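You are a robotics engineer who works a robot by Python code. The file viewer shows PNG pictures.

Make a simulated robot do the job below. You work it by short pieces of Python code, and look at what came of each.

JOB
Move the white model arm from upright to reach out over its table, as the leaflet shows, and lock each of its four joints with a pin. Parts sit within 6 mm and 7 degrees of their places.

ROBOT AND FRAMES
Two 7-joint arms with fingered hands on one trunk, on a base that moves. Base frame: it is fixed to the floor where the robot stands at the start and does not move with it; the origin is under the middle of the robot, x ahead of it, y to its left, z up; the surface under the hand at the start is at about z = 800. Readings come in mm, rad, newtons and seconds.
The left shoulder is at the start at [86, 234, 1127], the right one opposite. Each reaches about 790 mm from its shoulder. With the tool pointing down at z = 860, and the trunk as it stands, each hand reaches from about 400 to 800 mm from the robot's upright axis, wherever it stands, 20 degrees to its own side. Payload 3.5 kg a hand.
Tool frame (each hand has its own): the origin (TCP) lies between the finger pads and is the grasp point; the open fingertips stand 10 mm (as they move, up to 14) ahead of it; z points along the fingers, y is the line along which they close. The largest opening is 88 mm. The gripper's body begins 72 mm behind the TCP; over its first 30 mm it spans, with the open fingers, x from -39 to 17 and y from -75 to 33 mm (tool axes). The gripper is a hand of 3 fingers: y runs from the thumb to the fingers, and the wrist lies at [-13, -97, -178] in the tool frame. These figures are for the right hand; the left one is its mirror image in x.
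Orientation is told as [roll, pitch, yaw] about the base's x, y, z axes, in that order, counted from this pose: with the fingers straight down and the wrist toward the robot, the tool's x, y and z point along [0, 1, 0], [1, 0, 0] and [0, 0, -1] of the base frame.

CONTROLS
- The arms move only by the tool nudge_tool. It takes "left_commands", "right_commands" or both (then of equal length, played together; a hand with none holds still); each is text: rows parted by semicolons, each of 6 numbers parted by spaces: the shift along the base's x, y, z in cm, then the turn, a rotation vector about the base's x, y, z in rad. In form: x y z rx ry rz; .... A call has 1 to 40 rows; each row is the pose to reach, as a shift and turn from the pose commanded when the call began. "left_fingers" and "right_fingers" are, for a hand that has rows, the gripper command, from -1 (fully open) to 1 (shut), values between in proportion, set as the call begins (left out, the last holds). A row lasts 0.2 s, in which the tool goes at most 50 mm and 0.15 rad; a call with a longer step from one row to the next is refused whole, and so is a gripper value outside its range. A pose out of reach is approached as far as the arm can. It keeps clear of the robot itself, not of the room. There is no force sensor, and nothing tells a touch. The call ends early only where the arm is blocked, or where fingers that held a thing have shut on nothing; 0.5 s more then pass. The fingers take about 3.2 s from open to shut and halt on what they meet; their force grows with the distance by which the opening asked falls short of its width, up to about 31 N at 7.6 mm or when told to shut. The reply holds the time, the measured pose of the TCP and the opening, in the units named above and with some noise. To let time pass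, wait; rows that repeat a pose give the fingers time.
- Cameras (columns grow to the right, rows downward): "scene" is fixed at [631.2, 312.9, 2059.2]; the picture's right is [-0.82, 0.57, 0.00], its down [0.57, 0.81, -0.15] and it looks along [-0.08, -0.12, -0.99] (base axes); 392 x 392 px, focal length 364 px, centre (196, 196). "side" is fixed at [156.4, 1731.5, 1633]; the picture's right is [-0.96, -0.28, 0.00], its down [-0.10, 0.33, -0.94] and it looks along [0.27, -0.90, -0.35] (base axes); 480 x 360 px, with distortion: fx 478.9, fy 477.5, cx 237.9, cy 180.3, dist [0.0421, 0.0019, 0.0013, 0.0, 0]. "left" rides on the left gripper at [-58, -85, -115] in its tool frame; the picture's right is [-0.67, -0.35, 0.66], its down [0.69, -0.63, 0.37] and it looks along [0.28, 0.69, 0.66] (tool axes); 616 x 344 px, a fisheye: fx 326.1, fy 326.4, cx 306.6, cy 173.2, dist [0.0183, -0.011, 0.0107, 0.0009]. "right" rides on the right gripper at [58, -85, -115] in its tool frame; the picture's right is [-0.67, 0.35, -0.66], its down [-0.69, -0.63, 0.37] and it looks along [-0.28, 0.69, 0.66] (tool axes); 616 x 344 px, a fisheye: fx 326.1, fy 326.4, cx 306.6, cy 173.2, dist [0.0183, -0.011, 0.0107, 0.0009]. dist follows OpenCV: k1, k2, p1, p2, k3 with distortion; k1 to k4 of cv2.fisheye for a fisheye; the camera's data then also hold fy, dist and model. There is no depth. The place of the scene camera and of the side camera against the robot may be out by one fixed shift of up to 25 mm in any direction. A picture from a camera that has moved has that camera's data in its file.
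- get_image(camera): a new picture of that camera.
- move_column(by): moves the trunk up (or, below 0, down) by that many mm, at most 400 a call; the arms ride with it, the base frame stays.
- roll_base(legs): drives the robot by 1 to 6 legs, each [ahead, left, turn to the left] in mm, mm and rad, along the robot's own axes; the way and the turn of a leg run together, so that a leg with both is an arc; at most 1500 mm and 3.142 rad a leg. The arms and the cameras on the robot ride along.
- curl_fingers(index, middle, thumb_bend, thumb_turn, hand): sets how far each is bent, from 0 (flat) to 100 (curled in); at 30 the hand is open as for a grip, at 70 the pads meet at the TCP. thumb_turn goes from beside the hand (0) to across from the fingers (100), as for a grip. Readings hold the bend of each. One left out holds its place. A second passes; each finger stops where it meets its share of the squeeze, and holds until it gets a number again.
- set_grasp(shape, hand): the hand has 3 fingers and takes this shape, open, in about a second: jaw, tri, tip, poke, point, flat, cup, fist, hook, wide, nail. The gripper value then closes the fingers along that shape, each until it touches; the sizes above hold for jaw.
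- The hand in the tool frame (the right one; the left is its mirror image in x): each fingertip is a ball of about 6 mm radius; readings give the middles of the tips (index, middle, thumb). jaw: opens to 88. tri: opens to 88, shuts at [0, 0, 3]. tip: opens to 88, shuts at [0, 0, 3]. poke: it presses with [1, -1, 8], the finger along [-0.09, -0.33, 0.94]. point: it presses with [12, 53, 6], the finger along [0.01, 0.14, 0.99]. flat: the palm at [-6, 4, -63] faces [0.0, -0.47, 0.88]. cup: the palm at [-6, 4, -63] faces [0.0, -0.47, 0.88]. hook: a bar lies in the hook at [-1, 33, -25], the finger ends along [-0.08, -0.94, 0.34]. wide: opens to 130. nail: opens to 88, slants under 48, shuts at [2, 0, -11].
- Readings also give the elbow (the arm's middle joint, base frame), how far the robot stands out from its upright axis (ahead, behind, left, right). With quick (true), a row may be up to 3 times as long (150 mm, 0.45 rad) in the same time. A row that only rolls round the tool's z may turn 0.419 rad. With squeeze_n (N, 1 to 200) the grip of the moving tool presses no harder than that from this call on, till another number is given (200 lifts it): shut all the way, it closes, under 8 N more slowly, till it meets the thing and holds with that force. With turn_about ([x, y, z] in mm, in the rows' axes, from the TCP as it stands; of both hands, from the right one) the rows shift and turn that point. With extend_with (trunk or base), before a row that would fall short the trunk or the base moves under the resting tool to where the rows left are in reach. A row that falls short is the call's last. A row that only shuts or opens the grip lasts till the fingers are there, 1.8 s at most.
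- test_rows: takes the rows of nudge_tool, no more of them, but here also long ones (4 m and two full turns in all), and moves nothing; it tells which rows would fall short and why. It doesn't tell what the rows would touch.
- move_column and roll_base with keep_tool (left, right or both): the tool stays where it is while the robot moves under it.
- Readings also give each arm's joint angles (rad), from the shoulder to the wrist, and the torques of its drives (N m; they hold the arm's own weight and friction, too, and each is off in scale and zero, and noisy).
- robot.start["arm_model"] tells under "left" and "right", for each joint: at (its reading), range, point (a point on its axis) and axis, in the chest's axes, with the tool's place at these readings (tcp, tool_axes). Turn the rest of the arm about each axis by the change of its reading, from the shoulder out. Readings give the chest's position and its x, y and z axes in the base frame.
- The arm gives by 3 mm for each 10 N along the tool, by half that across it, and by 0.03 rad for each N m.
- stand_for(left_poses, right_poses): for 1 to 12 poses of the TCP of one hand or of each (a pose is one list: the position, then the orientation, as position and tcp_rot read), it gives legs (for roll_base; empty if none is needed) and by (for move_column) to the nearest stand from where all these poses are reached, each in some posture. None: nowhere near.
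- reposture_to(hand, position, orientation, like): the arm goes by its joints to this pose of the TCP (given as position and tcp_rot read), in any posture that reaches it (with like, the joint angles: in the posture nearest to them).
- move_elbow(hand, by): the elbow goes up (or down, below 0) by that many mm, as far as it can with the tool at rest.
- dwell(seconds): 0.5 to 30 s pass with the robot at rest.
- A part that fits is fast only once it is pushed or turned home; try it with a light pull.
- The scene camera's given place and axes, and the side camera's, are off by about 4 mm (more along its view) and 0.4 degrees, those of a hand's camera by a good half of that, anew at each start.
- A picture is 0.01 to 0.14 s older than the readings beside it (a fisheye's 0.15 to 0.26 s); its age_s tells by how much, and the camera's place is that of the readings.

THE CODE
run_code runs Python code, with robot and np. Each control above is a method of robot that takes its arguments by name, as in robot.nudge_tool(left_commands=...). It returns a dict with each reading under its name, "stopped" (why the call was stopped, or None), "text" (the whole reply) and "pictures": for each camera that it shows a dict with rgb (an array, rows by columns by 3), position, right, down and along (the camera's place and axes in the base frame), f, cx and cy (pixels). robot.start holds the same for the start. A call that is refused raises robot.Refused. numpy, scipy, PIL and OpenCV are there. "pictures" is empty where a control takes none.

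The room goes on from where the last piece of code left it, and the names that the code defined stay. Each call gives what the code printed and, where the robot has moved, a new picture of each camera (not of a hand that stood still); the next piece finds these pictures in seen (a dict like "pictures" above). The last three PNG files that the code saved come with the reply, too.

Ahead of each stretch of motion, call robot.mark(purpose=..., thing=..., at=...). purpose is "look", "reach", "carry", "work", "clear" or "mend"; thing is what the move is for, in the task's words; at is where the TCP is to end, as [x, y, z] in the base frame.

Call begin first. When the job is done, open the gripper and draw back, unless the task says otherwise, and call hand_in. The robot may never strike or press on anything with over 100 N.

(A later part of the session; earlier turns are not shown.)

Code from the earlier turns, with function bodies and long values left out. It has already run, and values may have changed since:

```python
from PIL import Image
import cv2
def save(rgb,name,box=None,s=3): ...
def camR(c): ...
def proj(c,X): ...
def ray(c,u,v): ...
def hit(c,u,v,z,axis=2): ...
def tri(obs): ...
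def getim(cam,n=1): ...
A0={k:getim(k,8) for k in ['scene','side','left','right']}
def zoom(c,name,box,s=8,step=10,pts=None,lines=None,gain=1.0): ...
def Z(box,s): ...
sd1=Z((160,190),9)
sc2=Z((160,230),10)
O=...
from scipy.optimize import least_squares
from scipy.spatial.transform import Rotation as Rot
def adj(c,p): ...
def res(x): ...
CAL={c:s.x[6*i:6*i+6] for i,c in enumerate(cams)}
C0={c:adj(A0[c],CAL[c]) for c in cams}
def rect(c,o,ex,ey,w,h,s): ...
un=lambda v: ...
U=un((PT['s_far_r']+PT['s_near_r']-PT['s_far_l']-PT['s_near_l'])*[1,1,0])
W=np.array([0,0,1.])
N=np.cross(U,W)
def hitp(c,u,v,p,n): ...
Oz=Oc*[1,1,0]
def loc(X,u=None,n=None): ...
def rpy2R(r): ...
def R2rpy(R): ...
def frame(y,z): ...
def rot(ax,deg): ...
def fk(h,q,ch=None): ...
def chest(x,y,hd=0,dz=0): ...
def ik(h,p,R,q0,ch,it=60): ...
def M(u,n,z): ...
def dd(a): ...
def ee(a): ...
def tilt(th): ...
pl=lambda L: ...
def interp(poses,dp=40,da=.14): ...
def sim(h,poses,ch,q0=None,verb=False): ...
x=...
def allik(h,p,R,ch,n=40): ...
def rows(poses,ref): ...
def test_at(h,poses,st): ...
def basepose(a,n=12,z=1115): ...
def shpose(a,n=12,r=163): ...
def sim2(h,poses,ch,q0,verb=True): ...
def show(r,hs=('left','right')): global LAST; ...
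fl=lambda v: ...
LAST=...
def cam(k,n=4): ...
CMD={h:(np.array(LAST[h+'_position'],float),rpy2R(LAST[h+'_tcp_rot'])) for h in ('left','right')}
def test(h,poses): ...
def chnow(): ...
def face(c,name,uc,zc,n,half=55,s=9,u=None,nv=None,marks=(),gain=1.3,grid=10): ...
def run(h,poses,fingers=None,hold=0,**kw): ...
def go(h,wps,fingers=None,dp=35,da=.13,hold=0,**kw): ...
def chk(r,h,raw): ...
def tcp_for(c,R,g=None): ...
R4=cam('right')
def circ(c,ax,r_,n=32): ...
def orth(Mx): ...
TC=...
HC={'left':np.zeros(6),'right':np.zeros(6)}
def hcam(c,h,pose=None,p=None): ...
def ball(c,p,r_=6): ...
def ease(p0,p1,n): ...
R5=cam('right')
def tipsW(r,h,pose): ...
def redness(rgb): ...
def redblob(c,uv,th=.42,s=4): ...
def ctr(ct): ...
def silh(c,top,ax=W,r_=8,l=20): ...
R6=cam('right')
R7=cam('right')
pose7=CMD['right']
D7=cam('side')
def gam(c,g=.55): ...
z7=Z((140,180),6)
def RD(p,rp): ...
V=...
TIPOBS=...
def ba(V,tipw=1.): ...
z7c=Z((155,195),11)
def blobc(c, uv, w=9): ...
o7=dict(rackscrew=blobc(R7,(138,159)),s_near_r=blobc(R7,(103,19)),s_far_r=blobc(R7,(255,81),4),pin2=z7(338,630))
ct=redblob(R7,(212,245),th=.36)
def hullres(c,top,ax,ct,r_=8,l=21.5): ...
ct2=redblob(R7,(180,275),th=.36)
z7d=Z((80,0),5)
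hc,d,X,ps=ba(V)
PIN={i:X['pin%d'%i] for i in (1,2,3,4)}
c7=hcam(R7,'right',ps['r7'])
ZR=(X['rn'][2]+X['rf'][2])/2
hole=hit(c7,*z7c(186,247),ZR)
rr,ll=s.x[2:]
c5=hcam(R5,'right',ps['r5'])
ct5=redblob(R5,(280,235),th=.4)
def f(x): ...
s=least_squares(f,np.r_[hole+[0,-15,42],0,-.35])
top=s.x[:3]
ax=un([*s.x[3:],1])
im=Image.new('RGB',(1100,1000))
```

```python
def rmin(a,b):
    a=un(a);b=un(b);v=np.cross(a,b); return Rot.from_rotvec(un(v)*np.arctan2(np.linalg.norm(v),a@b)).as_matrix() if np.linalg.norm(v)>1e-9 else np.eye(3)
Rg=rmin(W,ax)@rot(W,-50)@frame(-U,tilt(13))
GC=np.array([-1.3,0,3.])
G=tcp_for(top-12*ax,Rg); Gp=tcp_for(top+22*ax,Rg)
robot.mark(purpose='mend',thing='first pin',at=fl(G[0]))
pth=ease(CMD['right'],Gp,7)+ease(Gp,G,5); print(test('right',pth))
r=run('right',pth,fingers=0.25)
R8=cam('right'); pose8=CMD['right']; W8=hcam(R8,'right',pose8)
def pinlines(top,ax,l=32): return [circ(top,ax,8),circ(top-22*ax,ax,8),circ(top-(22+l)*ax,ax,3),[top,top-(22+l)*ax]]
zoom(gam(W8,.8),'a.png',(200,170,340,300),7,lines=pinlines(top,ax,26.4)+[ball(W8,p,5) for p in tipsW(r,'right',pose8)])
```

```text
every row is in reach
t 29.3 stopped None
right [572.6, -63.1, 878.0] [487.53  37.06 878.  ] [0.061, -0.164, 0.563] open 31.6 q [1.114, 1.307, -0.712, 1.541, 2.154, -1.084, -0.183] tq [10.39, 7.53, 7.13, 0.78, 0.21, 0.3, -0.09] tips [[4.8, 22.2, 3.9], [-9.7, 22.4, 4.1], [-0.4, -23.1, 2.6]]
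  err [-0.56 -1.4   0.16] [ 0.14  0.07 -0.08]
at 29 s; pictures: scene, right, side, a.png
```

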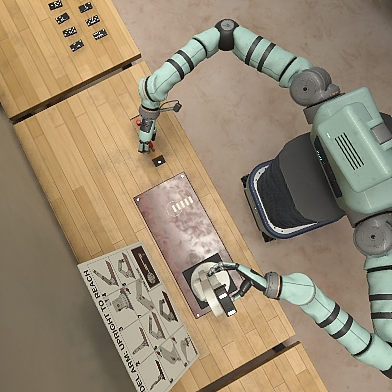

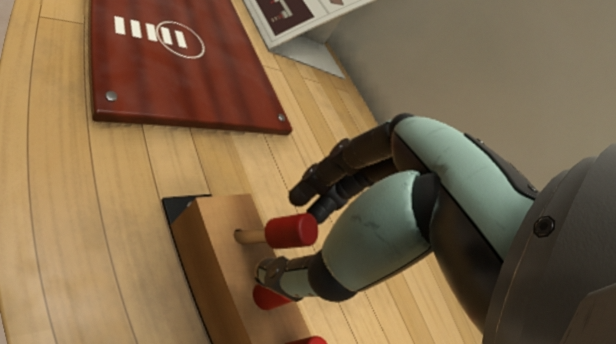

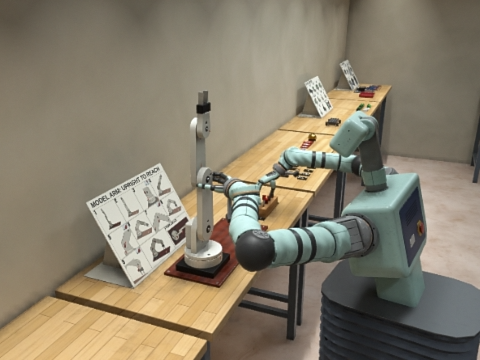

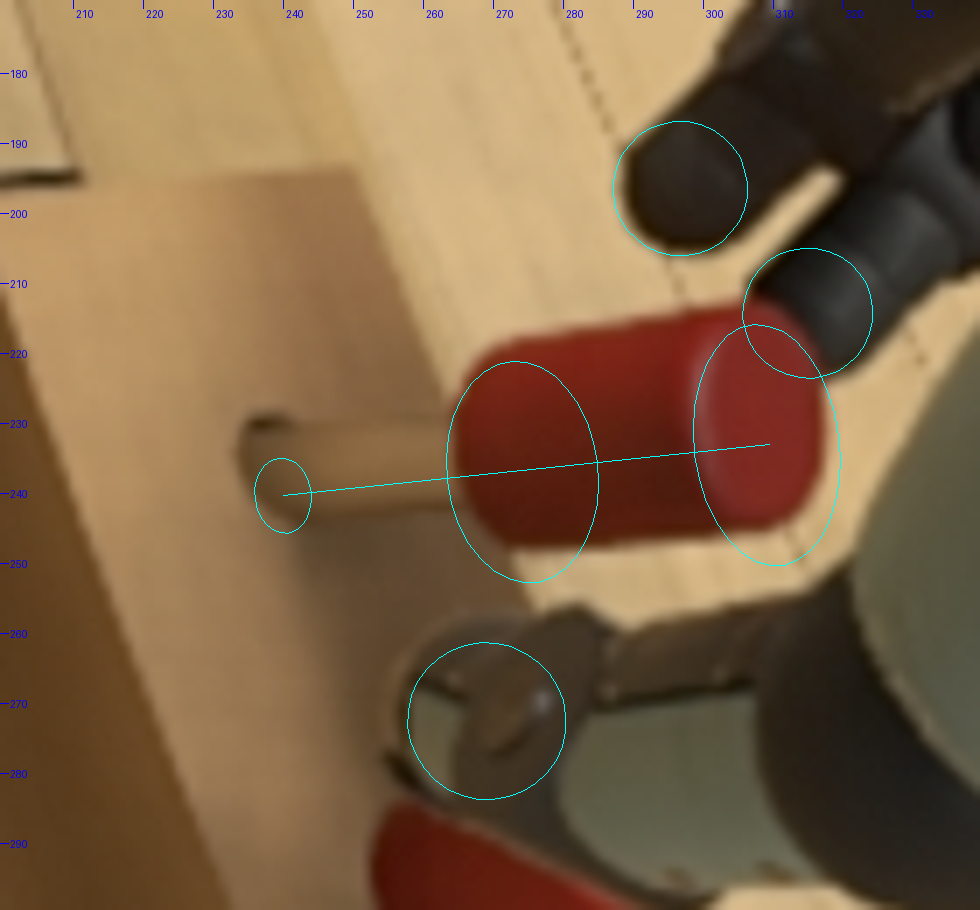

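```python
T8=hcam(R8,'right'); ct8=redblob(R8,(285,232),th=.38)
def fitpin(T,ct,top0,ax0,r_=7.3,l=21.9):
    ax0=un(ax0); a=un(np.cross(ax0,[0,1,0.01])); b=np.cross(ax0,a)
    s=least_squares(lambda x:hullres(T,x[:3],un(ax0+x[3]*a+x[4]*b),ct,r_,l),np.r_[top0,0,0],loss='soft_l1',f_scale=.3)
    return s.x[:3],un(ax0+s.x[3]*a+s.x[4]*b),s.fun.std()
t_,a_,e=fitpin(T8,ct8,pose8[1].T@(top-pose8[0]),pose8[1].T@ax); print(t_,a_,e,t_-12*a_,pose8[1].T@ax)
print(R8['rgb'][210:222,288,1],R8['rgb'][241:252,288,1],np.linalg.norm(top-11*ax-W8['position']))
z8=Z((200,170),7)
V['r8']=('right',RD(r['right_position'],r['right_tcp_rot']),dict(s_near_r=blobc(R8,(111,95),7),s_far_r=blobc(R8,(281,116),4),rf=z8(354,172),hole1=z8(268,468)))
V['r7'][2]['hole1']=z7c(186,247); print(V['r8'][2])
hc,d,X,ps=ba(V); print(np.c_[d[:,:3],np.degrees(d[:,3:])],hc,X['hole1'])
c7=hcam(R7,'right',ps['r7'],hc['right']);c8=hcam(R8,'right',ps['r8'],hc['right'])
s=least_squares(lambda x:np.r_[hullres(c7,x[:3],un([x[3],x[4],1]),ct,x[5],x[6]),hullres(c8,x[:3],un([x[3],x[4],1]),ct8,x[7],x[8])],np.r_[top,0,-.33,7.3,22,7.3,22]); print(s.x)
t8=s.x[:3];a8=un([*s.x[3:5],1]); print(ps['r8'][1].T@(t8-12*a8-ps['r8'][0]),ps['r8'][1].T@a8)
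```

```text
[-3.54  2.93 -7.62] [-0.25  0.05 -0.97] 0.5282992258459581 [-0.5   2.29  3.97] [-0.22 -0.   -0.97]
[162 161 161 161 153 120  74  36  25  24  23  22] [ 17  16  17  18  18  25  54 103 153 161 158] 157.81240432410326
{'s_near_r': (np.float64(110.68266062602966), np.float64(95.94151565074135)), 's_far_r': (np.float64(280.75606796116506), np.float64(117.02063106796116)), 'rf': (250.07142857142856, 194.07142857142858), 'hole1': (237.78571428571428, 236.35714285714286)}
cost 23.211599315327057
[[ 0.28 -0.14  0.16  0.   -0.02  0.01]
 [ 0.16  0.04  0.05  0.06  0.02  0.04]
 [ 1.18  0.34  0.36 -0.02 -0.04  0.08]
 [-1.01 -0.52 -0.6   0.08 -0.09 -0.02]
 [ 0.05 -0.25  0.38 -0.05 -0.04 -0.04]
 [-0.31  0.01 -0.53  0.06 -0.02 -0.  ]
 [-0.35  0.52  0.19 -0.13 -0.01 -0.02]] {'right': array([-0.65,  0.11, -0.95, -0.  ,  0.  , -0.  ]), 'left': array([-0.46, -0.38,  1.12, -0.  , -0.  ,  0.  ])} [571.46 -49.27 842.27]
[571.92 -65.14 888.64   0.02  -0.32   7.08  22.17   7.16  21.55]
[ 1.19 -0.04  1.04] [-0.21  0.01 -0.98]
at 29 s; pictures: none, as the robot has not moved
```

```python
G=(G[0]+Rg@[1.2,1.5,0.3],Rg)
r=run('right',[G],fingers=0.77,hold=5,squeeze_n=8)
R9=cam('right'); pose9=CMD['right']; T9=hcam(R9,'right'); print(r['right_bend'])
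zoom(gam(T9,.8),'a.png',(200,170,340,300),7,lines=pinlines(GC+12*(Rg.T@ax),Rg.T@ax,26.4)+[ball(T9,p,5) for p in r['right_fingertips']])
```

```text
t 30.9 stopped None
right [572.1, -61.6, 877.1] [486.09  37.72 877.1 ] [0.061, -0.161, 0.562] open 11.6 q [1.119, 1.306, -0.714, 1.541, 2.149, -1.086, -0.178] tq [9.94, 7.41, 6.96, 0.46, 0.23, 0.3, -0.14] tips [[4.7, 9.4, 2.8], [-8.8, 11.1, 3.0], [-0.2, -11.6, 2.0]]
  err [-1.69 -1.73 -0.76] [ 0.04  0.22 -0.14]
[67.0, 66.0, 64.0, 100.0]
at 31 s; pictures: scene, right, side, a.png
```

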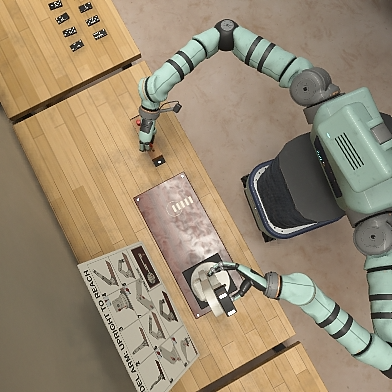

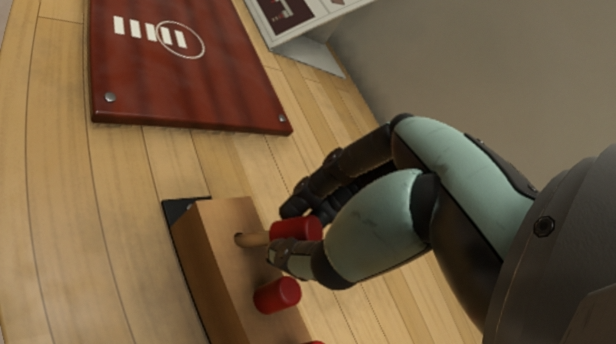

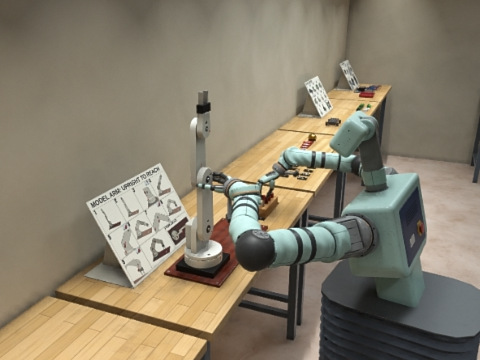

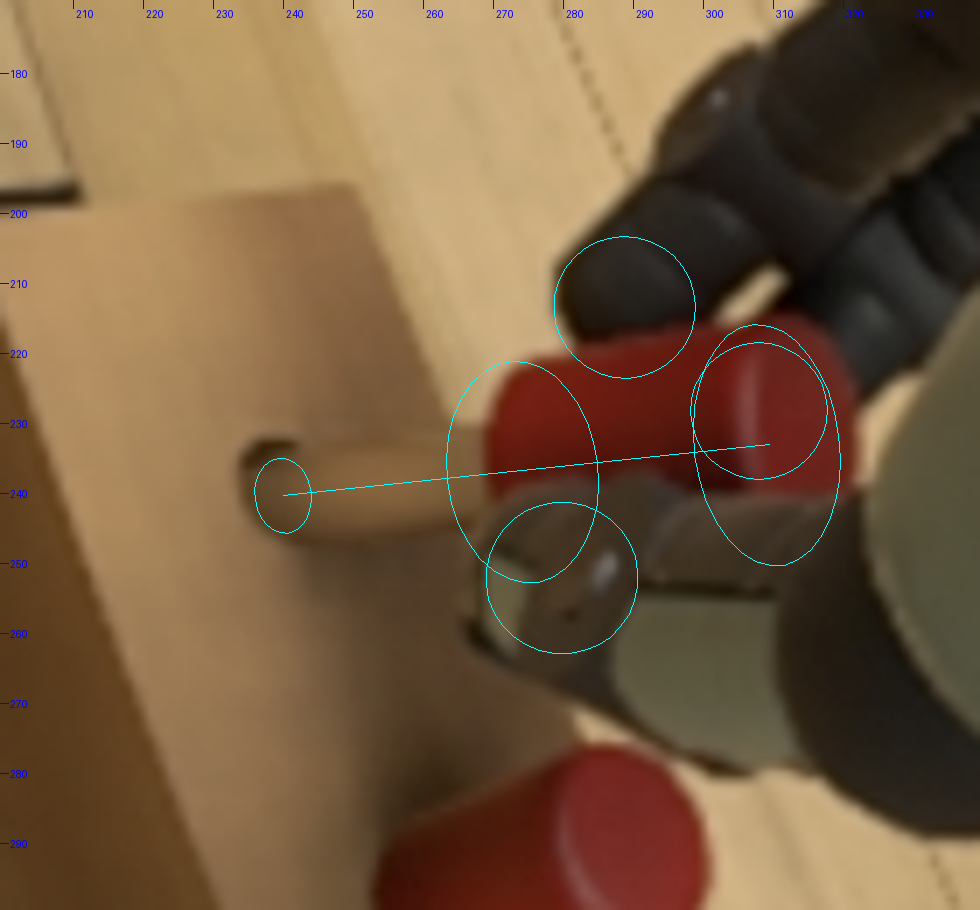

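```python
robot.mark(purpose='carry',thing='first pin, to the base joint',at=fl(M(-30.5,35,890)))
r=run('right',[(G[0]+s_*ax,Rg) for s_ in (2,6,12,19,26,30)])
R10=cam('right'); pose10=CMD['right']; T10=hcam(R10,'right'); print(r['right_bend'])
zoom(gam(T10,.8),'a.png',(200,170,340,300),7,lines=pinlines(GC+12*(Rg.T@ax),Rg.T@ax,30)+[ball(T9,p,5) for p in r['right_fingertips']])
D10=cam('side'); zoom(D10,'b.png',(240,160,290,220),16)
```

```text
t 32.6 stopped None
right [575.6, -68.6, 906.1] [492.67  33.47 906.1 ] [0.061, -0.161, 0.562] open 10.6 q [1.169, 1.325, -0.7, 1.508, 2.206, -1.161, -0.161] tq [10.1, 7.71, 7.42, 0.63, 0.27, 0.35, -0.1] tips [[4.7, 9.4, 2.8], [-8.8, 11.1, 3.0], [1.0, -11.8, 1.9]]
  err [ 1.26  0.91 -0.16] [ 0.04  0.22 -0.14]
[67.0, 67.0, 65.0, 100.0]
at 33 s; pictures: scene, right, side, a.png, b.png
```

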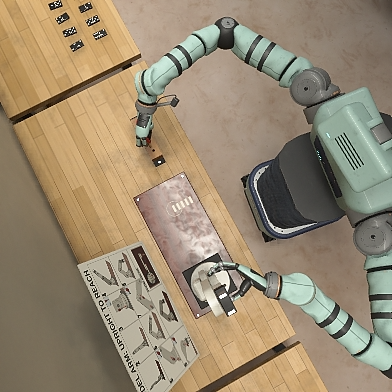

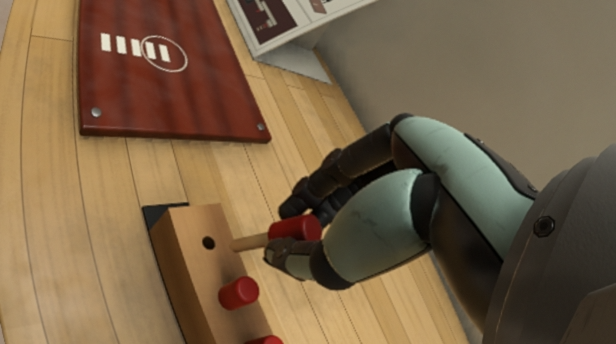

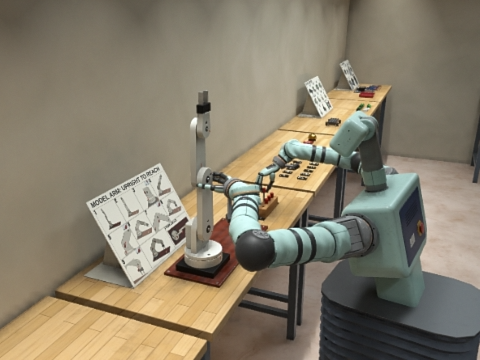

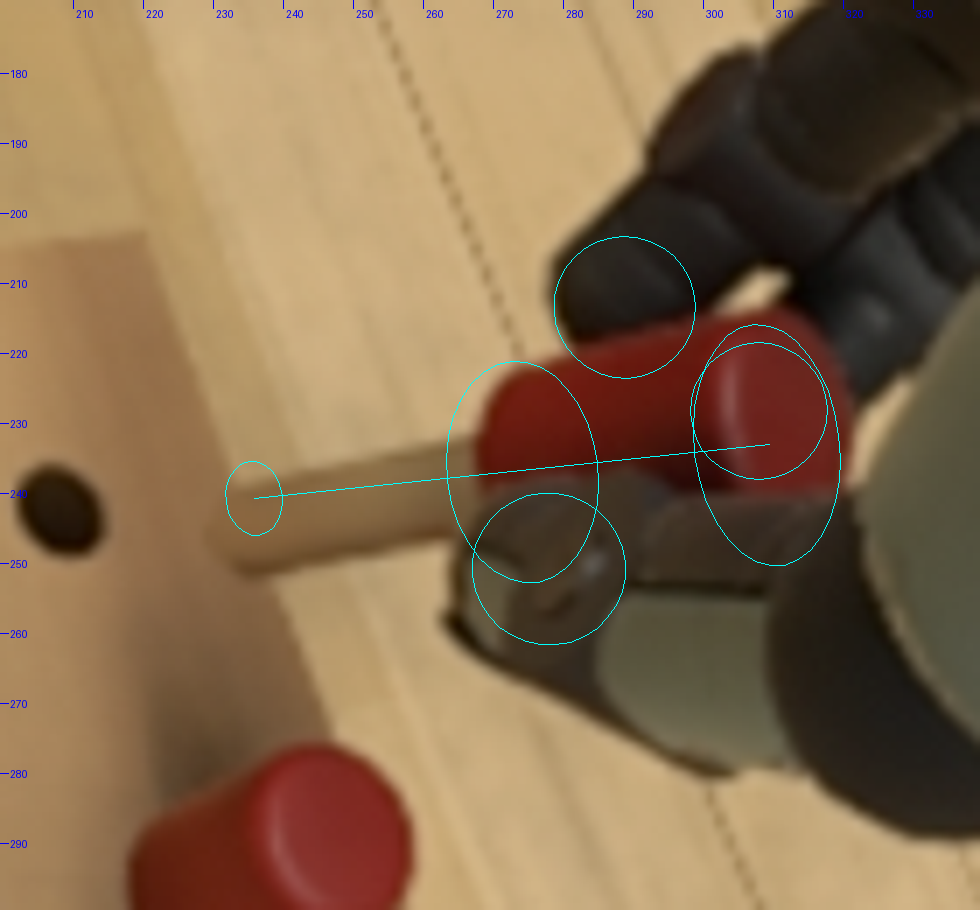

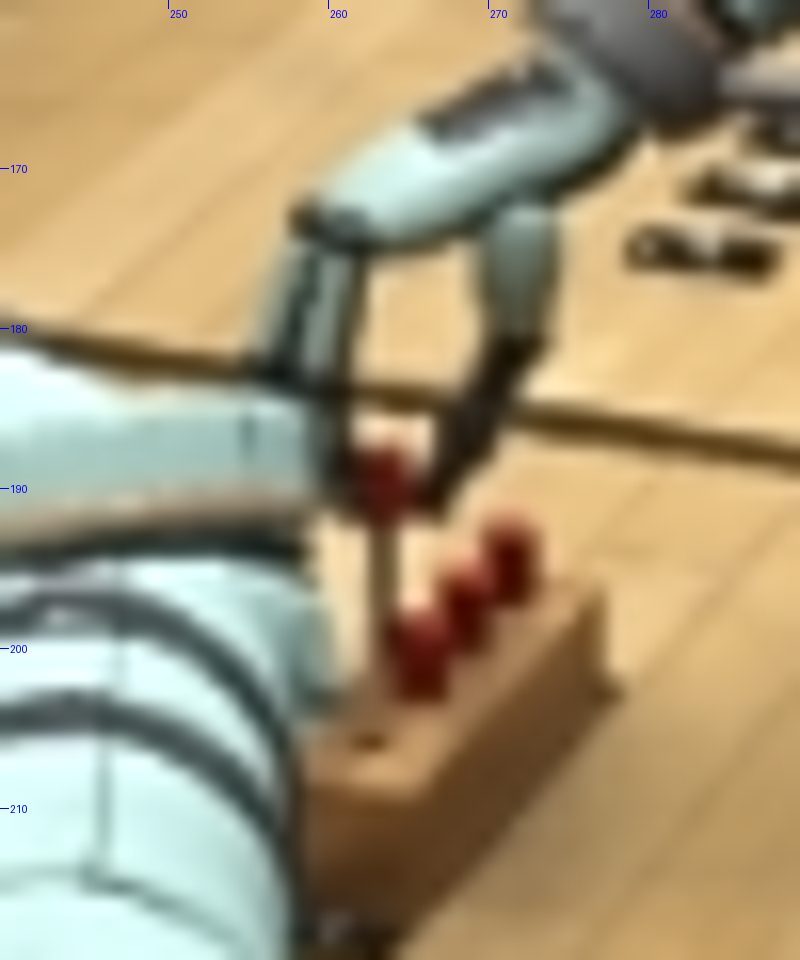

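```python
Rins=frame(-U,tilt(20))
WP=tcp_for(M(50,105,950),Rins)
mid=(M(330,70,945),Rot.from_rotvec(.4*Rot.from_matrix(Rins@Rg.T).as_rotvec()).as_matrix()@Rg)
def spline(wps,n):
    from scipy.interpolate import PchipInterpolator
    R0_=wps[0][1]; Y=np.array([np.r_[p,Rot.from_matrix(R@R0_.T).as_rotvec()*300] for p,R in wps]); L=np.r_[0,np.cumsum(np.linalg.norm(np.diff(Y,axis=0),axis=1))]
    f=PchipInterpolator(L/L[-1],Y); out=[]
    for i in range(1,n+1):
        t=i/n; y=f(.35*t+.65*(3*t*t-2*t**3)); out.append((y[:3],Rot.from_rotvec(y[3:]/300).as_matrix()@R0_))
    return out
pth=spline([CMD['right'],mid,WP],16); tt=test('right',pth); print(tt)
assert tt.startswith('every')
r=run('right',pth)
R11=cam('right'); pose11=CMD['right']; T11=hcam(R11,'right'); W11=hcam(R11,'right',pose11); rd11=RD(r['right_position'],r['right_tcp_rot'])
zoom(gam(W11,.8),'a.png',(190,150,350,320),6,lines=[circ(M(0,0,874),W,62),circ(M(-30.5,35,874),W,5)])
```

```text
every row is in reach
t 36.3 stopped None
right [549.0, 379.4, 951.6] [ 50.27 108.96 951.6 ] [-0.349, 0.002, 1.458] open 9.3 q [1.78, 0.499, -1.051, 1.714, 1.735, -1.299, 0.141] tq [12.62, 2.19, 7.48, -0.25, -0.03, 0.29, -0.2] tips [[5.4, 11.4, 3.5], [-9.2, 9.6, 4.1], [0.5, -13.4, 3.3]]
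  err [-1.73 -0.08 -0.77] [-0.11  0.02 -0.18]
at 36 s; pictures: scene, right, side, a.png
```

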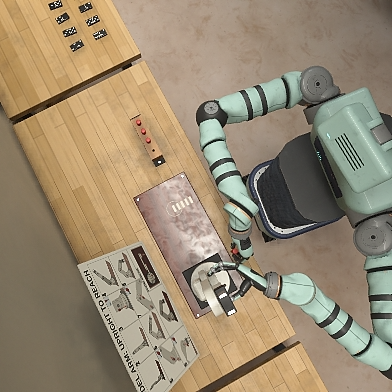

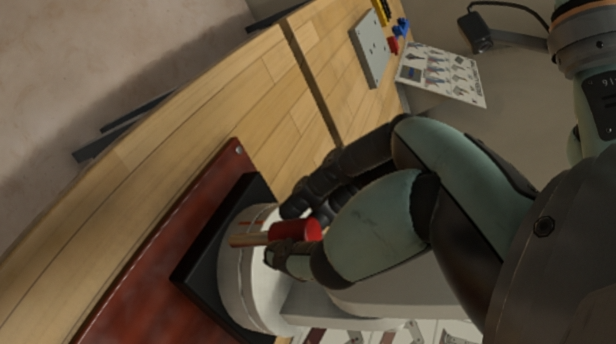

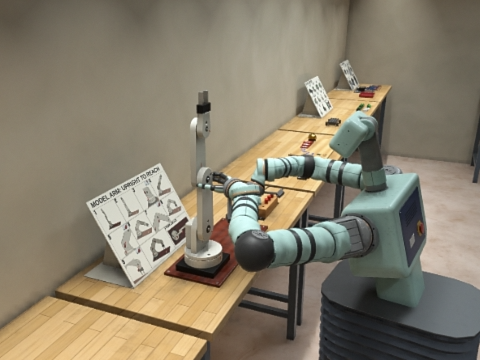

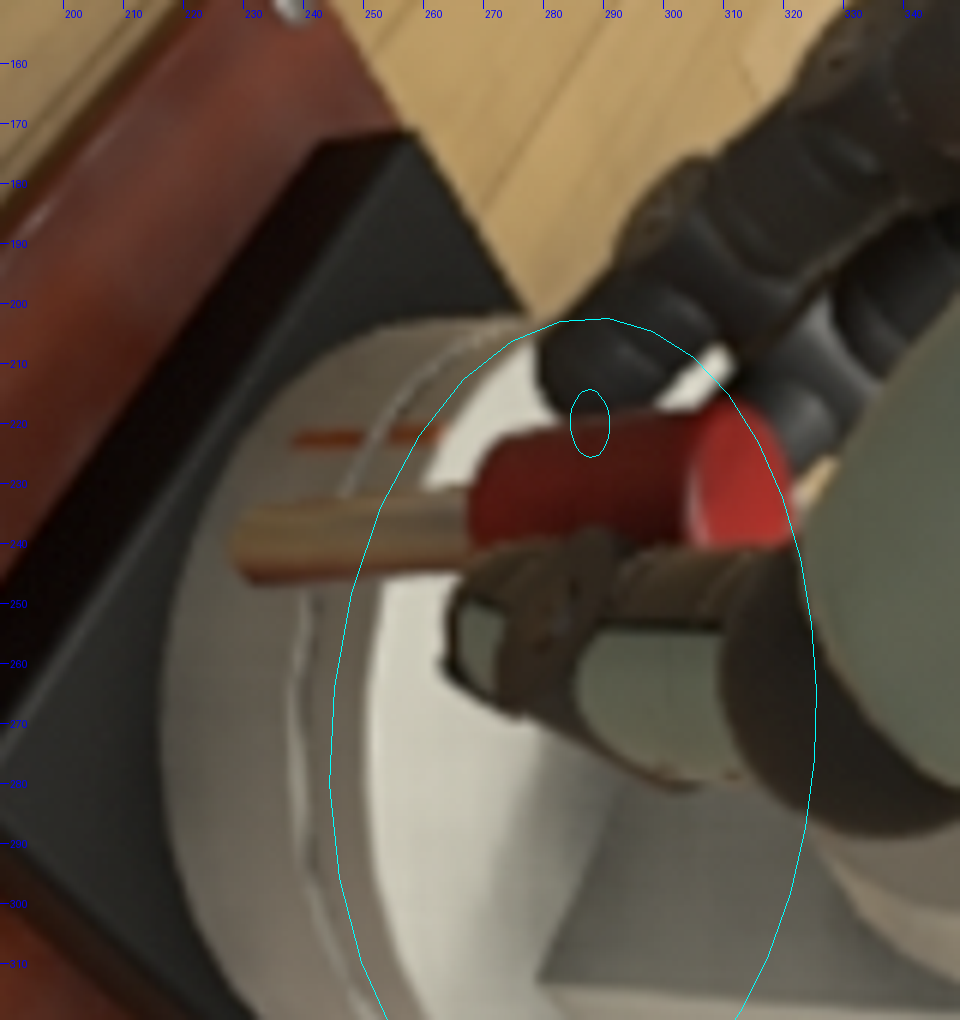

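```python
zoom(gam(W11,.7),'a.png',(220,205,280,255),16,lines=[[M(0,62,850),M(0,62,878)]])
rd=redness(R11['rgb'])
for u in range(238,264):
    w=np.clip(rd[217:229,u]-np.median(rd[214:230,u])-.02,0,None); print(u,round((w*np.arange(217,229)).sum()/max(w.sum(),1e-6),2),round(w.sum(),2),end=' | ')
zoom(gam(R11,.6),'b.png',(160,130,330,344),5)
S11=cam('scene');D11=cam('side'); zoom(D11,'c.png',(170,190,270,290),10)
```

```text
238 223.42 0.19 | 239 223.11 0.45 | 240 222.96 0.64 | 241 222.96 0.73 | 242 222.95 0.77 | 243 223.0 0.78 | 244 222.99 0.77 | 245 222.91 0.82 | 246 222.8 0.84 | 247 222.75 0.81 | 248 222.69 0.82 | 249 222.59 0.62 | 250 222.35 0.26 | 251 222.38 0.02 | 252 0.0 0.0 | 253 223.38 0.01 | 254 222.72 0.18 | 255 222.27 0.53 | 256 222.03 0.75 | 257 221.91 0.74 | 258 221.94 0.73 | 259 222.0 0.8 | 260 221.93 0.82 | 261 221.79 0.77 | 262 221.31 0.55 | 263 220.66 0.23 |
at 36 s; pictures: a.png, b.png, c.png
```

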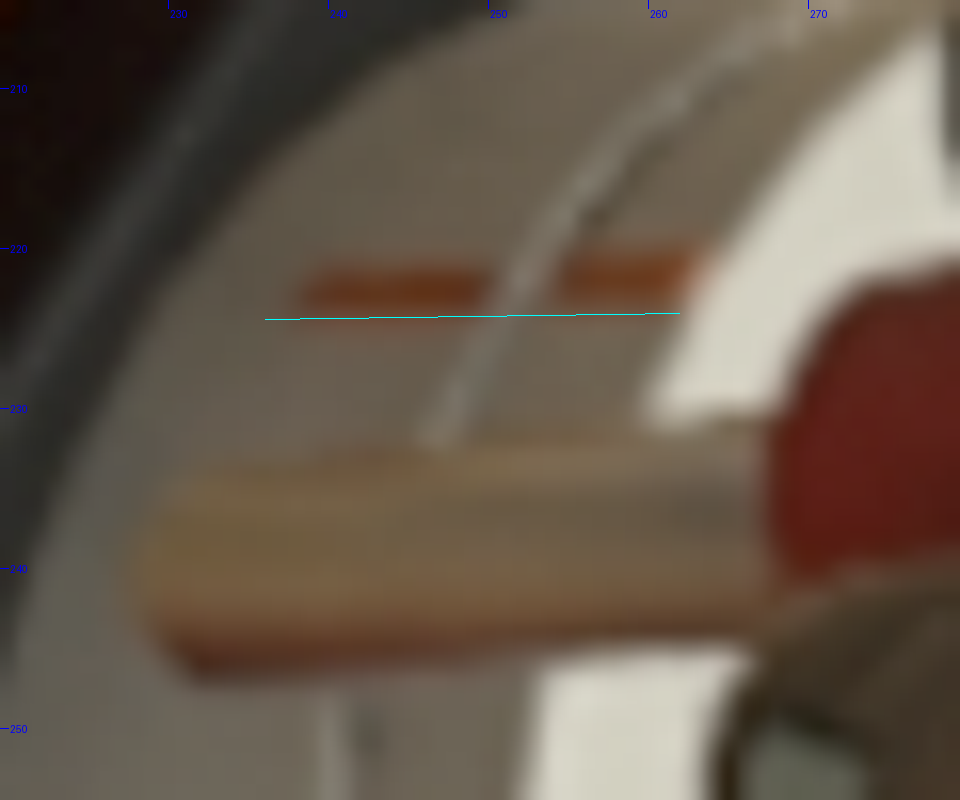

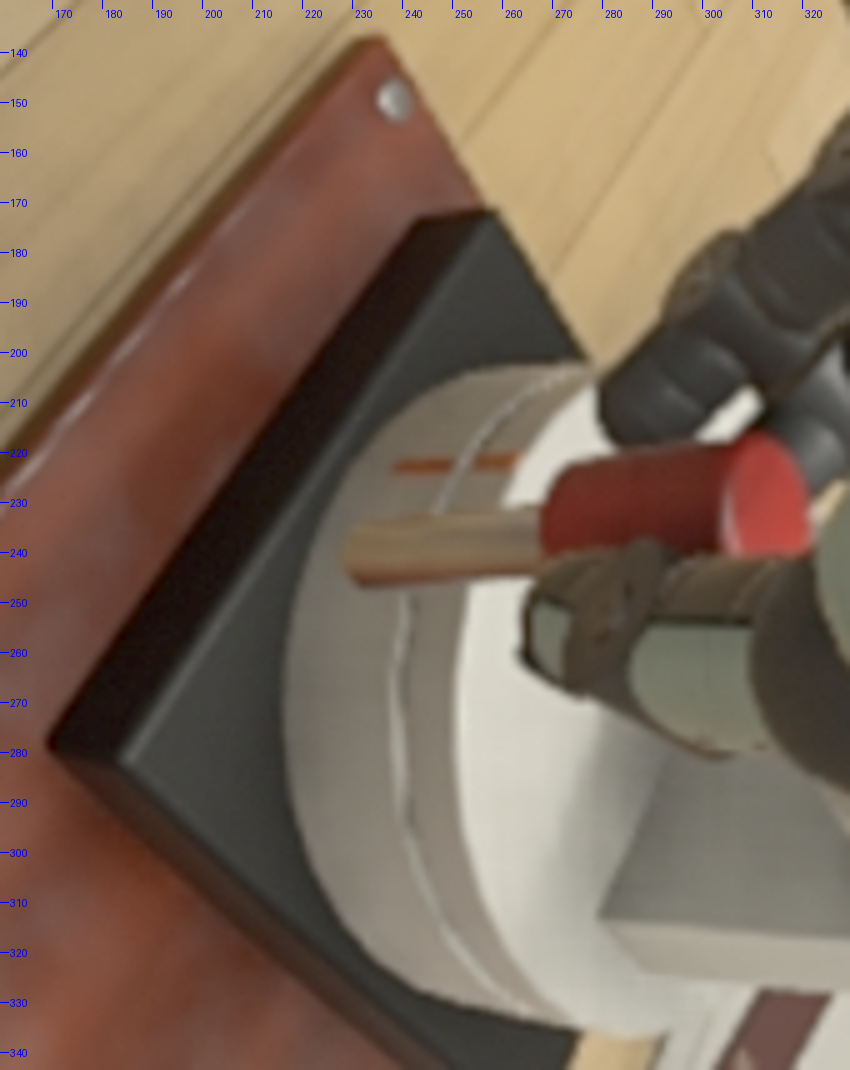

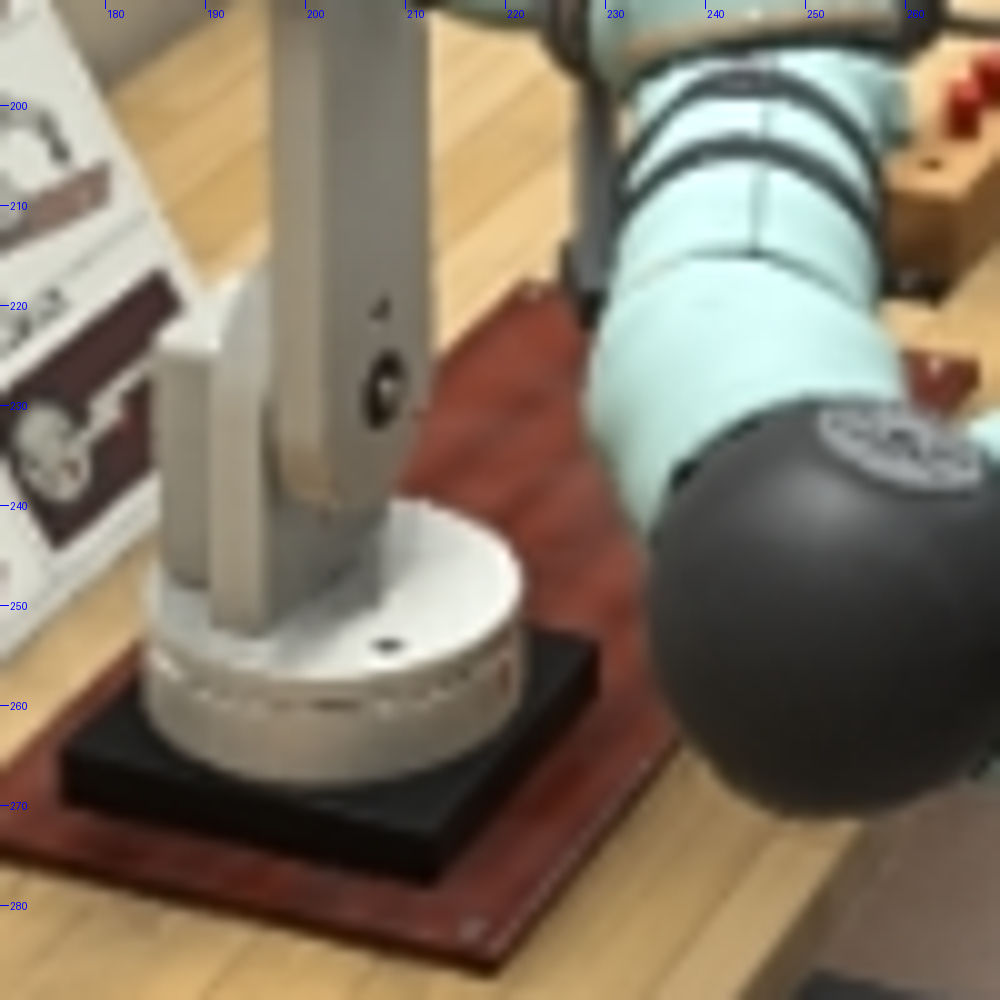

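```python
g=R11['rgb'][...,1].astype(float); E=[]
for v in list(range(208,230,2))+list(range(248,331,3)):
    row=g[v,240:285]; dgr=np.diff(row); k=int(np.argmax(dgr)); w=np.clip(dgr[k-2:k+3],0,None); E.append((240+k+.5+(w*np.arange(-2,3)).sum()/w.sum(),v))
for u in (280,283,286):
    col=R11['rgb'][330:343,u,2].astype(float); dgr=-np.diff(col);k=int(np.argmax(dgr)); w=np.clip(dgr[k-2:k+3],0,None); E.append((u,330+k+.5+(w*np.arange(-2,3)).sum()/w.sum()))
E=np.array(E)
def fitdisc(c,E,r_=62.3):
    s=least_squares(lambda x:[np.linalg.norm(hit(c,u,v,x[2])-x)-r_ for u,v in E],M(0,0,876),loss='soft_l1'); return s.x,s.fun.std()
for c in (W11,hcam(R11,'right',rd11)):
    x,e=fitdisc(c,E); print(loc(x),e, 'mark',loc(hit(c,263.3,221.9,x[2])))
z11=Z((160,130),5)
# joint fit with the fixed cameras
FO={'scene':{k:O[k]['scene'] for k in O if 'scene' in O[k]},'side':{k:O[k]['side'] for k in O if 'side' in O[k]}}
FO['scene'].update(bl=sc2(775,598),br=sc2(581,237),disc=sc2(505,520),bhole=Z((170,240),10)(548,451)); FO['side'].update(bl=sd1(483,755),br=sd1(629,575),disc=Z((170,190),10)(334,589),bhole=Z((170,190),10)(388,645))
V['r11']=('right',rd11,dict(s_near_l=z11(394,100),bl=z11(496,209),br=z11(122,763)))
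def ba2(V,FO):
    allo=[v[2] for v in V.values()]+list(FO.values()); nm=sorted({k for o in allo for k in o if sum(k in o2 for o2 in allo)>1}); vs=list(V)
    X0=np.array([tri([(hcam(R4,V[v][0],V[v][1]),*V[v][2][k]) for v in vs if k in V[v][2]]+[(C0[c],*FO[c][k]) for c in FO if k in FO[c]])[0] for k in nm])
    def unpack(x):
        hc={'right':x[:6],'left':x[6:12],'scene':x[12:18],'side':x[18:24]}; d=x[24:24+6*len(vs)].reshape(-1,6); X=dict(zip(nm,x[24+6*len(vs):].reshape(-1,3)))
        ps={v:(V[v][1][0]+d[i,:3],Rot.from_rotvec(d[i,3:]).as_matrix()@V[v][1][1]) for i,v in enumerate(vs)}
        return hc,d,X,ps
    def res(x):
        hc,d,X,ps=unpack(x); r=[]
        for c,o in [(hcam(R4,V[v][0],ps[v],hc[V[v][0]]),V[v][2]) for v in vs]+[(adj(A0[c],hc[c]),FO[c]) for c in FO]:
            ks=[k for k in o if k in X]; r+=list(((proj(c,[X[k] for k in ks])-[o[k] for k in ks])/.35).ravel())
        c=hcam(R4,'right',None,hc['right'])
        for p,uv in TIPOBS: r+=list((proj(c,p)[0]-uv)/1.5)
        r+=list((d/[1,1,1,.003,.003,.003]).ravel())
        for h in hc: r+=list(hc[h]/([2,2,3.5,.004,.004,.004] if h in TC else [12,12,12,.006,.006,.006]))
        return np.array(r)
    s=least_squares(res,np.r_[np.zeros(24+6*len(vs)),X0.ravel()],x_scale='jac',loss='soft_l1'); print('cost',s.cost); return unpack(s.x)
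hc,d,X,ps=ba2(V,FO); print(np.c_[d[:,:3],np.degrees(d[:,3:])])
for k in hc: print(k,hc[k][:3],np.degrees(hc[k][3:]))
for k in X: print(k,X[k],loc(X[k]))
x,e=fitdisc(hcam(R11,'right',ps['r11'],hc['right']),E); print(loc(x),e)
```

```text
Traceback (most recent call last):
  File "code41", line 4, in <module>
    row=g[v,240:285]; dgr=np.diff(row); k=int(np.argmax(dgr)); w=np.clip(dgr[k-2:k+3],0,None); E.append((240+k+.5+(w*np.arange(-2,3)).sum()/w.sum(),v))
                                                                                                                   ~^~~~~~~~~~~~~~~~
ValueError: operands could not be broadcast together with shapes (0,) (5,)
at 36 s; pictures: none, as the robot has not moved
```

```python
def edge(a,off,sign=1):
    dgr=sign*np.diff(a.astype(float)); k=2+int(np.argmax(dgr[2:-2])); w=np.clip(dgr[k-2:k+3],0,None); return off+k+.5+(w*np.arange(-2,3)).sum()/w.sum()
g=R11['rgb'][...,2]; E=[]
for v in list(range(212,230,2))+list(range(248,328,3)): E.append((edge(g[v,244:285],244),v))
for u in (280,283,286): E.append((u,edge(g[329:344,u],329,-1)))
E=np.array(E)
def fitdisc(c,E,r_=62.3):
    s=least_squares(lambda x:[np.linalg.norm(hit(c,u,v,x[2])-x)-r_ for u,v in E],M(0,0,876),loss='soft_l1'); return s.x,s.fun.std()
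for c in (W11,hcam(R11,'right',rd11)):
    x,e=fitdisc(c,E); print(loc(x),e, 'mark',loc(hit(c,263.3,221.9,x[2])))
z11=Z((160,130),5)
FO={'scene':{k:O[k]['scene'] for k in O if 'scene' in O[k]},'side':{k:O[k]['side'] for k in O if 'side' in O[k]}}
FO['scene'].update(bl=sc2(775,598),br=sc2(581,237),disc=sc2(505,520),bhole=Z((170,240),10)(548,451)); FO['side'].update(bl=sd1(483,755),br=sd1(629,575),disc=Z((170,190),10)(334,589),bhole=Z((170,190),10)(388,645))
V['r11']=('right',rd11,dict(s_near_l=z11(394,100),bl=z11(496,209),br=z11(122,763)))
def ba2(V,FO):
    allo=[v[2] for v in V.values()]+list(FO.values()); nm=sorted({k for o in allo for k in o if sum(k in o2 for o2 in allo)>1}); vs=list(V)
    X0=np.array([tri([(hcam(R4,V[v][0],V[v][1]),*V[v][2][k]) for v in vs if k in V[v][2]]+[(C0[c],*FO[c][k]) for c in FO if k in FO[c]])[0] for k in nm])
    def unpack(x):
        hc={'right':x[:6],'left':x[6:12],'scene':x[12:18],'side':x[18:24]}; d=x[24:24+6*len(vs)].reshape(-1,6); X=dict(zip(nm,x[24+6*len(vs):].reshape(-1,3)))
        ps={v:(V[v][1][0]+d[i,:3],Rot.from_rotvec(d[i,3:]).as_matrix()@V[v][1][1]) for i,v in enumerate(vs)}
        return hc,d,X,ps
    def res(x):
        hc,d,X,ps=unpack(x); r=[]
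        for c,o in [(hcam(R4,V[v][0],ps[v],hc[V[v][0]]),V[v][2]) for v in vs]+[(adj(A0[c],hc[c]),FO[c]) for c in FO]:
            ks=[k for k in o if k in X]; r+=list(((proj(c,[X[k] for k in ks])-[o[k] for k in ks])/.35).ravel())
        c=hcam(R4,'right',None,hc['right'])
        for p,uv in TIPOBS: r+=list((proj(c,p)[0]-uv)/1.5)
        r+=list((d/[1,1,1,.003,.003,.003]).ravel())
        for h in hc: r+=list(hc[h]/([2,2,3.5,.004,.004,.004] if h in TC else [12,12,12,.006,.006,.006]))
        return np.array(r)
    s=least_squares(res,np.r_[np.zeros(24+6*len(vs)),X0.ravel()],x_scale='jac',loss='soft_l1',max_nfev=40); print('cost',s.cost); return unpack(s.x)
hc,d,X,ps=ba2(V,FO); print(np.c_[d[:,:3],np.degrees(d[:,3:])])
for k in hc: print(k,hc[k][:3],np.degrees(hc[k][3:]))
for k in X: print(k,X[k],loc(X[k]))
x,e=fitdisc(hcam(R11,'right',ps['r11'],hc['right']),E); print(loc(x),e)
```

```text
[ -5.5   -4.36 874.14] 0.16021488070397247 mark [ -5.68  58.65 874.14]
[ -4.64  -2.55 873.57] 0.15935677555669064 mark [ -4.84  60.46 873.57]
cost 29.210509692684646
[[ 0.18 -0.09  0.21  0.02  0.02  0.05]
 [ 0.15 -0.04 -0.08  0.05  0.02  0.02]
 [ 1.64  0.16 -0.06 -0.03  0.    0.07]
 [-1.1  -0.57 -0.56  0.08 -0.11 -0.04]
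 [ 0.22 -0.25  0.66 -0.01 -0.07 -0.05]
 [-0.36 -0.01 -0.34  0.06 -0.02 -0.01]
 [-0.46  0.59  0.49 -0.07 -0.01 -0.02]
 [ 0.02  0.19 -0.24 -0.02  0.    0.01]]
right [-0.6   0.19 -0.54] [-0.08  0.25  0.03]
left [ 0.13 -0.37  2.01] [-0.06 -0.05  0.04]
scene [-10.91   4.13   1.08] [-0.14 -0.05 -0.42]
side [-4.07  1.39 -6.4 ] [ 0.02  0.13 -0.06]
bar1 [627.72 152.67 810.45] [267.02   5.89 810.45]
bar2 [611.49 154.59 810.38] [266.89  22.23 810.38]
bar3 [595.36 156.38 810.34] [266.87  38.46 810.34]
bhole [632.85 454.21 874.92] [-33.27  33.79 874.92]
bl [606.34 495.04 832.92] [-70.95  64.62 832.92]
br [591.33 362.06 834.33] [ 62.87  64.98 834.33]
disc [664.32 420.68 873.04] [ -3.38  -1.16 873.04]
hole1 [571.4  -49.18 842.56] [473.82  39.78 842.56]
pf [597.81  -6.39 802.38] [428.4   18.21 802.38]
pin1 [573.93 -49.86 861.45] [474.22  37.18 861.45]
pin2 [569.98 -85.65 861.36] [510.23  37.19 861.36]
pin3 [ 565.77 -121.39  861.3 ] [546.22  37.46 861.3 ]
pin4 [ 561.85 -156.86  861.29] [581.9   37.48 861.29]
rackscrew [577.34 -13.76 804.16] [437.97  37.74 804.16]
rf [595.89 -26.12 840.74] [448.22  17.96 840.74]
rn [556.82 -21.62 840.29] [448.03  57.28 840.29]
s_far_l [760.61 490.92 812.02] [-83.75 -89.18 812.02]
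s_far_r [713.1   56.88 811.36] [352.88 -89.47 811.36]
s_near_l [586.35 510.12 811.23] [-83.75  86.14 811.23]
s_near_r [540.43  75.52 811.57] [353.26  84.21 811.57]
tipA [ 673.65  437.57 1394.16] [ -21.2    -8.57 1394.16]
tipB [ 644.57  423.85 1394.37] [  -4.37   18.83 1394.37]
[ -5.08  -2.94 872.95] 0.1597241941192823
at 36 s; pictures: none, as the robot has not moved
```

```python
HC['right']=hc['right'];HC['left']=hc['left'];CAL['scene']=hc['scene'];CAL['side']=hc['side']; PIN={i:X['pin%d'%i] for i in (1,2,3,4)}; XB=dict(X)
Oz_old=Oz.copy(); Oz=Oz-4.2*U-2*N; BH=M(-29.3,35.6,874)
def fitheld(T,g0=(-3,2,3),th0=13,vmax=238,plot=None):
    ct=redblob(T,(296,228),th=.38); ct=ct[ct[:,1]<vmax]; ct=ct[~((ct[:,0]>272)&(ct[:,0]<312)&(ct[:,1]>230))]
    def par(x):
        a=un([x[3],x[4],-1]); return np.array([x[0],x[1],3])+x[2]*a,a
    def f(x):
        t_,a=par(x); r_=list(hullres(T,t_,a,ct[::3],7.4,22)/.4)+[(x[0]-g0[0])/1.,(x[1]-g0[1])/.2]
        if plot is not None:
            uv=proj(T,[t_-50*a,t_-58*a]); dv=un(uv[1]-uv[0]); q=np.array(plot)-uv[0]; r_.append((q[0]*dv[1]-q[1]*dv[0])/.05)
        return np.array(r_)
    s=least_squares(f,[g0[0],g0[1],12,-np.tan(np.radians(th0)),0],loss='soft_l1'); t_,a=par(s.x)
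    L_=None
    if plot is not None:
        ls=np.arange(45,65,.1); L_=ls[np.argmin(np.linalg.norm(proj(T,t_-ls[:,None]*a)-plot,axis=1))]
    print('grip',s.x[:3],'tilt x,y',np.degrees(np.arctan(-s.x[3:])),'len',L_,'tip',None if L_ is None else t_-L_*a,'rms',s.fun.std())
    return t_,a,L_
T11=hcam(R11,'right'); t_,a_,L_=fitheld(T11,plot=(232.3,240.2)); fitheld(hcam(R10,'right'),plot=(233.2,245))
tipT=t_-L_*a_
robot.mark(purpose='work',thing='model arm base joint',at=fl(CMD['left'][0]))
p,R_=CMD['left']; Rz=rot(W,.9)
r=run('left',[(Oz+Rz@(p-Oz),Rz@R_)])
LB=(M(-70,115,1130),frame(U,-N))
robot.mark(purpose='clear',thing='white model arm, upper link',at=fl(LB[0]))
r=run('left',[CMD['left']]*3+spline([CMD['left'],(M(2,50,1117),frame(U,-N)),LB],8),fingers=-1)
HOV=(BH+14*W-Rins@tipT,Rins)
robot.mark(purpose='carry',thing='first pin, to the base joint',at=fl(HOV[0]-44*W))
pth=spline([CMD['right'],(HOV[0]+12*W+12*N+10*U,Rins),HOV],8); tt=test('right',pth); print(tt)
assert tt.startswith('every')
r=run('right',pth)
def look(tag=None):
    global Rr,Wr,Tr,Dd,Ss
    Rr=cam('right'); Wr=hcam(Rr,'right',CMD['right']); Tr=hcam(Rr,'right'); Dd=cam('side',8); Ss=cam('scene',6)
    if tag: SAV[tag]=(Rr,CMD['right'],RD(LAST['right_position'],LAST['right_tcp_rot']),Dd,Ss)
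SAV={}
look('h1')
zoom(gam(Wr,.8),'a.png',(190,190,330,290),8,lines=[circ(BH,W,5.5)])
zoom(Dd,'b.png',(190,220,230,265),22,pts=[BH,HOV[0]+Rins@tipT])
```

```text
grip [-3.6   1.66 11.45] tilt x,y [21.45 -7.15] len 50.300000000000075 tip [10.51 -2.84 38.91] rms 6.395195979054222
grip [-1.48  1.97 12.75] tilt x,y [6.72 0.42] len 62.300000000000246 tip [ 4.31  2.33 52.21] rms 2.371940861033464
t 36.8 stopped None
left [652.5, 418.8, 1112.6] [   3.98   12.39 1112.6 ] [1.574, 0.004, -1.677] open 63.5 q [1.374, 1.665, -0.824, 2.37, 0.496, -0.696, 0.145] tq [9.54, 5.67, 6.5, -0.62, -0.55, 0.01, 0.12] tips [[-5.4, 39.9, 3.2], [8.9, 40.8, 2.8], [-0.7, -39.0, 1.9]]
  err [ 1.58  0.27 -2.4 ] [ 0.21 -0.21 -0.69]
t 40.1 stopped None
left [597.8, 434.9, 1118.2] [  -6.04   68.52 1118.2 ] [1.572, 0.006, -1.694] open 85.6 q [0.791, 1.593, -0.087, 2.517, 0.801, -0.836, -0.086] tq [7.25, 7.62, 4.9, -1.03, -0.47, -0.01, 0.06] tips [[-4.5, 49.4, 1.7], [8.2, 49.1, 3.3], [-0.1, -51.9, 0.7]]
  err [ 39.19 -68.67 -11.8 ] [ 0.33 -0.11 -0.77]
right hand would fall short: row 5, 6, 7, 8 (row 5: the arm would meet the other arm; short by 9.0 mm and 0.0 rad; the last pose is in reach with the trunk moved by -50.0 mm; with extend_with the robot looks for a place from which the rows are in reach)
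Traceback (most recent call last):
  File "code43", line 30, in <module>
    assert tt.startswith('every')
           ~~~~~~~~~~~~~^^^^^^^^^
AssertionError
at 40 s; pictures: scene, left, side
```

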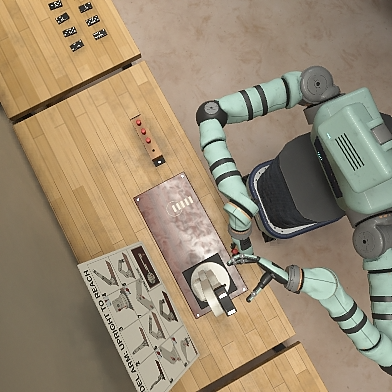

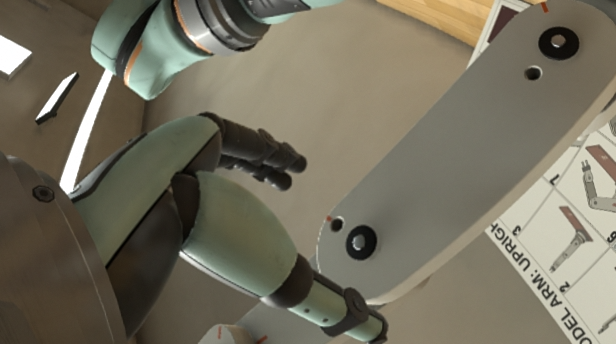

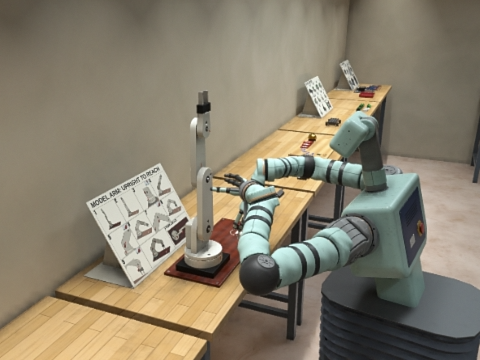

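```python
print(r['text'].split('\n')[-3:], [k for k in r if k not in ('text',)])
L12=cam('left'); rdL12=RD(r['left_position'],r['left_tcp_rot'])
CMD['left']=rdL12
for LB in [(M(-110,60,1125),frame(U,-N)),(M(-110,70,1125),rot(W,-12)@frame(U,-N))]:
    print(test('left',ease(CMD['left'],LB,6)))
def fitheld(T,g0=(-3,2,3),th0=13,plot=None,name=None):
    T=dict(T); im=T['rgb'].copy(); raw=T['rgb']; 
    # head pixels: red with green no higher than blue by much
    a=im.astype(float); bad=(a[...,1]-a[...,2])>.16*a[...,0]+4; im[bad]=128; T['rgb']=im
    ct=redblob(T,(296,228),th=.33); ct=ct[ct[:,1]<236.5]; ct=ct[~((ct[:,0]>272)&(ct[:,0]<312)&(ct[:,1]>229))]; ct=ct[(ct[:,0]>262)]
    def par(x):
        a=un([x[3],x[4],-1]); return np.array([x[0],x[1],3])+x[2]*a,a
    def f(x):
        t_,a=par(x); r_=list(hullres(T,t_,a,ct[::3],7.5,22)/.4)+[(x[0]-g0[0])/1.]+[(x[1]-g0[1])/.3]*10
        if plot is not None:
            uv=proj(T,[t_-50*a,t_-58*a]); dv=un(uv[1]-uv[0]); q=np.array(plot)-uv[0]; r_+=[(q[0]*dv[1]-q[1]*dv[0])/.3]*20
        return np.array(r_)
    s=least_squares(f,[g0[0],g0[1],12,-np.tan(np.radians(th0)),0],loss='cauchy'); t_,a=par(s.x)
    L_=54
    if plot is not None:
        ls=np.arange(45,65,.1); L_=ls[np.argmin(np.linalg.norm(proj(T,t_-ls[:,None]*a)-plot,axis=1))]
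    print('grip',s.x[:3],'tilt x,y',np.degrees(np.arctan(-s.x[3:])),'len',L_,'tip',t_-L_*a,'med',np.median(abs(s.fun)))
    if name:
        T['rgb']=raw; zoom(gam(T,.8),name,(215,200,335,270),9,lines=pinlines(t_,a,L_-22),pts=[T['position']+100*ray(T,*p) for p in ct[::6]])
    return t_,a,L_
fitheld(T11,plot=(232.3,240.2),name='a.png'); fitheld(hcam(R10,'right'),plot=(233.2,245),name='b.png')
fa=face(hcam(L12,'left',rdL12),'c.png',0,1035,19,half=135,s=4,marks=[(0,949,40),(0,976,5),(0,1121,36)])
```

```text
['stands out: [531.0, 236.0, 591.0, 313.0]', 'chest position: [101.7, 356.1, 1050.5]', 'chest axes: [[0.9307, -0.2487, -0.268], [0.2578, 0.9662, -0.0015], [0.2593, -0.0677, 0.9634]]'] ['stopped', 't', 'left_position', 'left_tcp_rot', 'left_opening', 'left_shape', 'left_bend', 'left_fingertips', 'left_joint angles', 'left_joint torques', 'left_elbow', 'left hand out of reach, approached as far as the arm can', 'right_position', 'right_tcp_rot', 'right_opening', 'right_shape', 'right_bend', 'right_fingertips', 'right_joint angles', 'right_joint torques', 'right_elbow', "left joints allow a turn about the tool's z of", 'trunk travel left (down, up)', 'robot x, y, heading', 'stands out', 'chest position', 'chest axes', 'pictures']
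every row is in reach
every row is in reach
grip [-3.75  1.99 11.31] tilt x,y [20.24 -6.08] len 51.40000000000009 tip [10.05 -2.   40.43] med 0.6797461981874164
grip [-1.14  1.99 13.52] tilt x,y [3.57 3.75] len 64.90000000000029 tip [ 2.06  5.34 54.18] med 0.7634384166961894
at 40 s; pictures: scene, side, a.png, b.png, c.png
```

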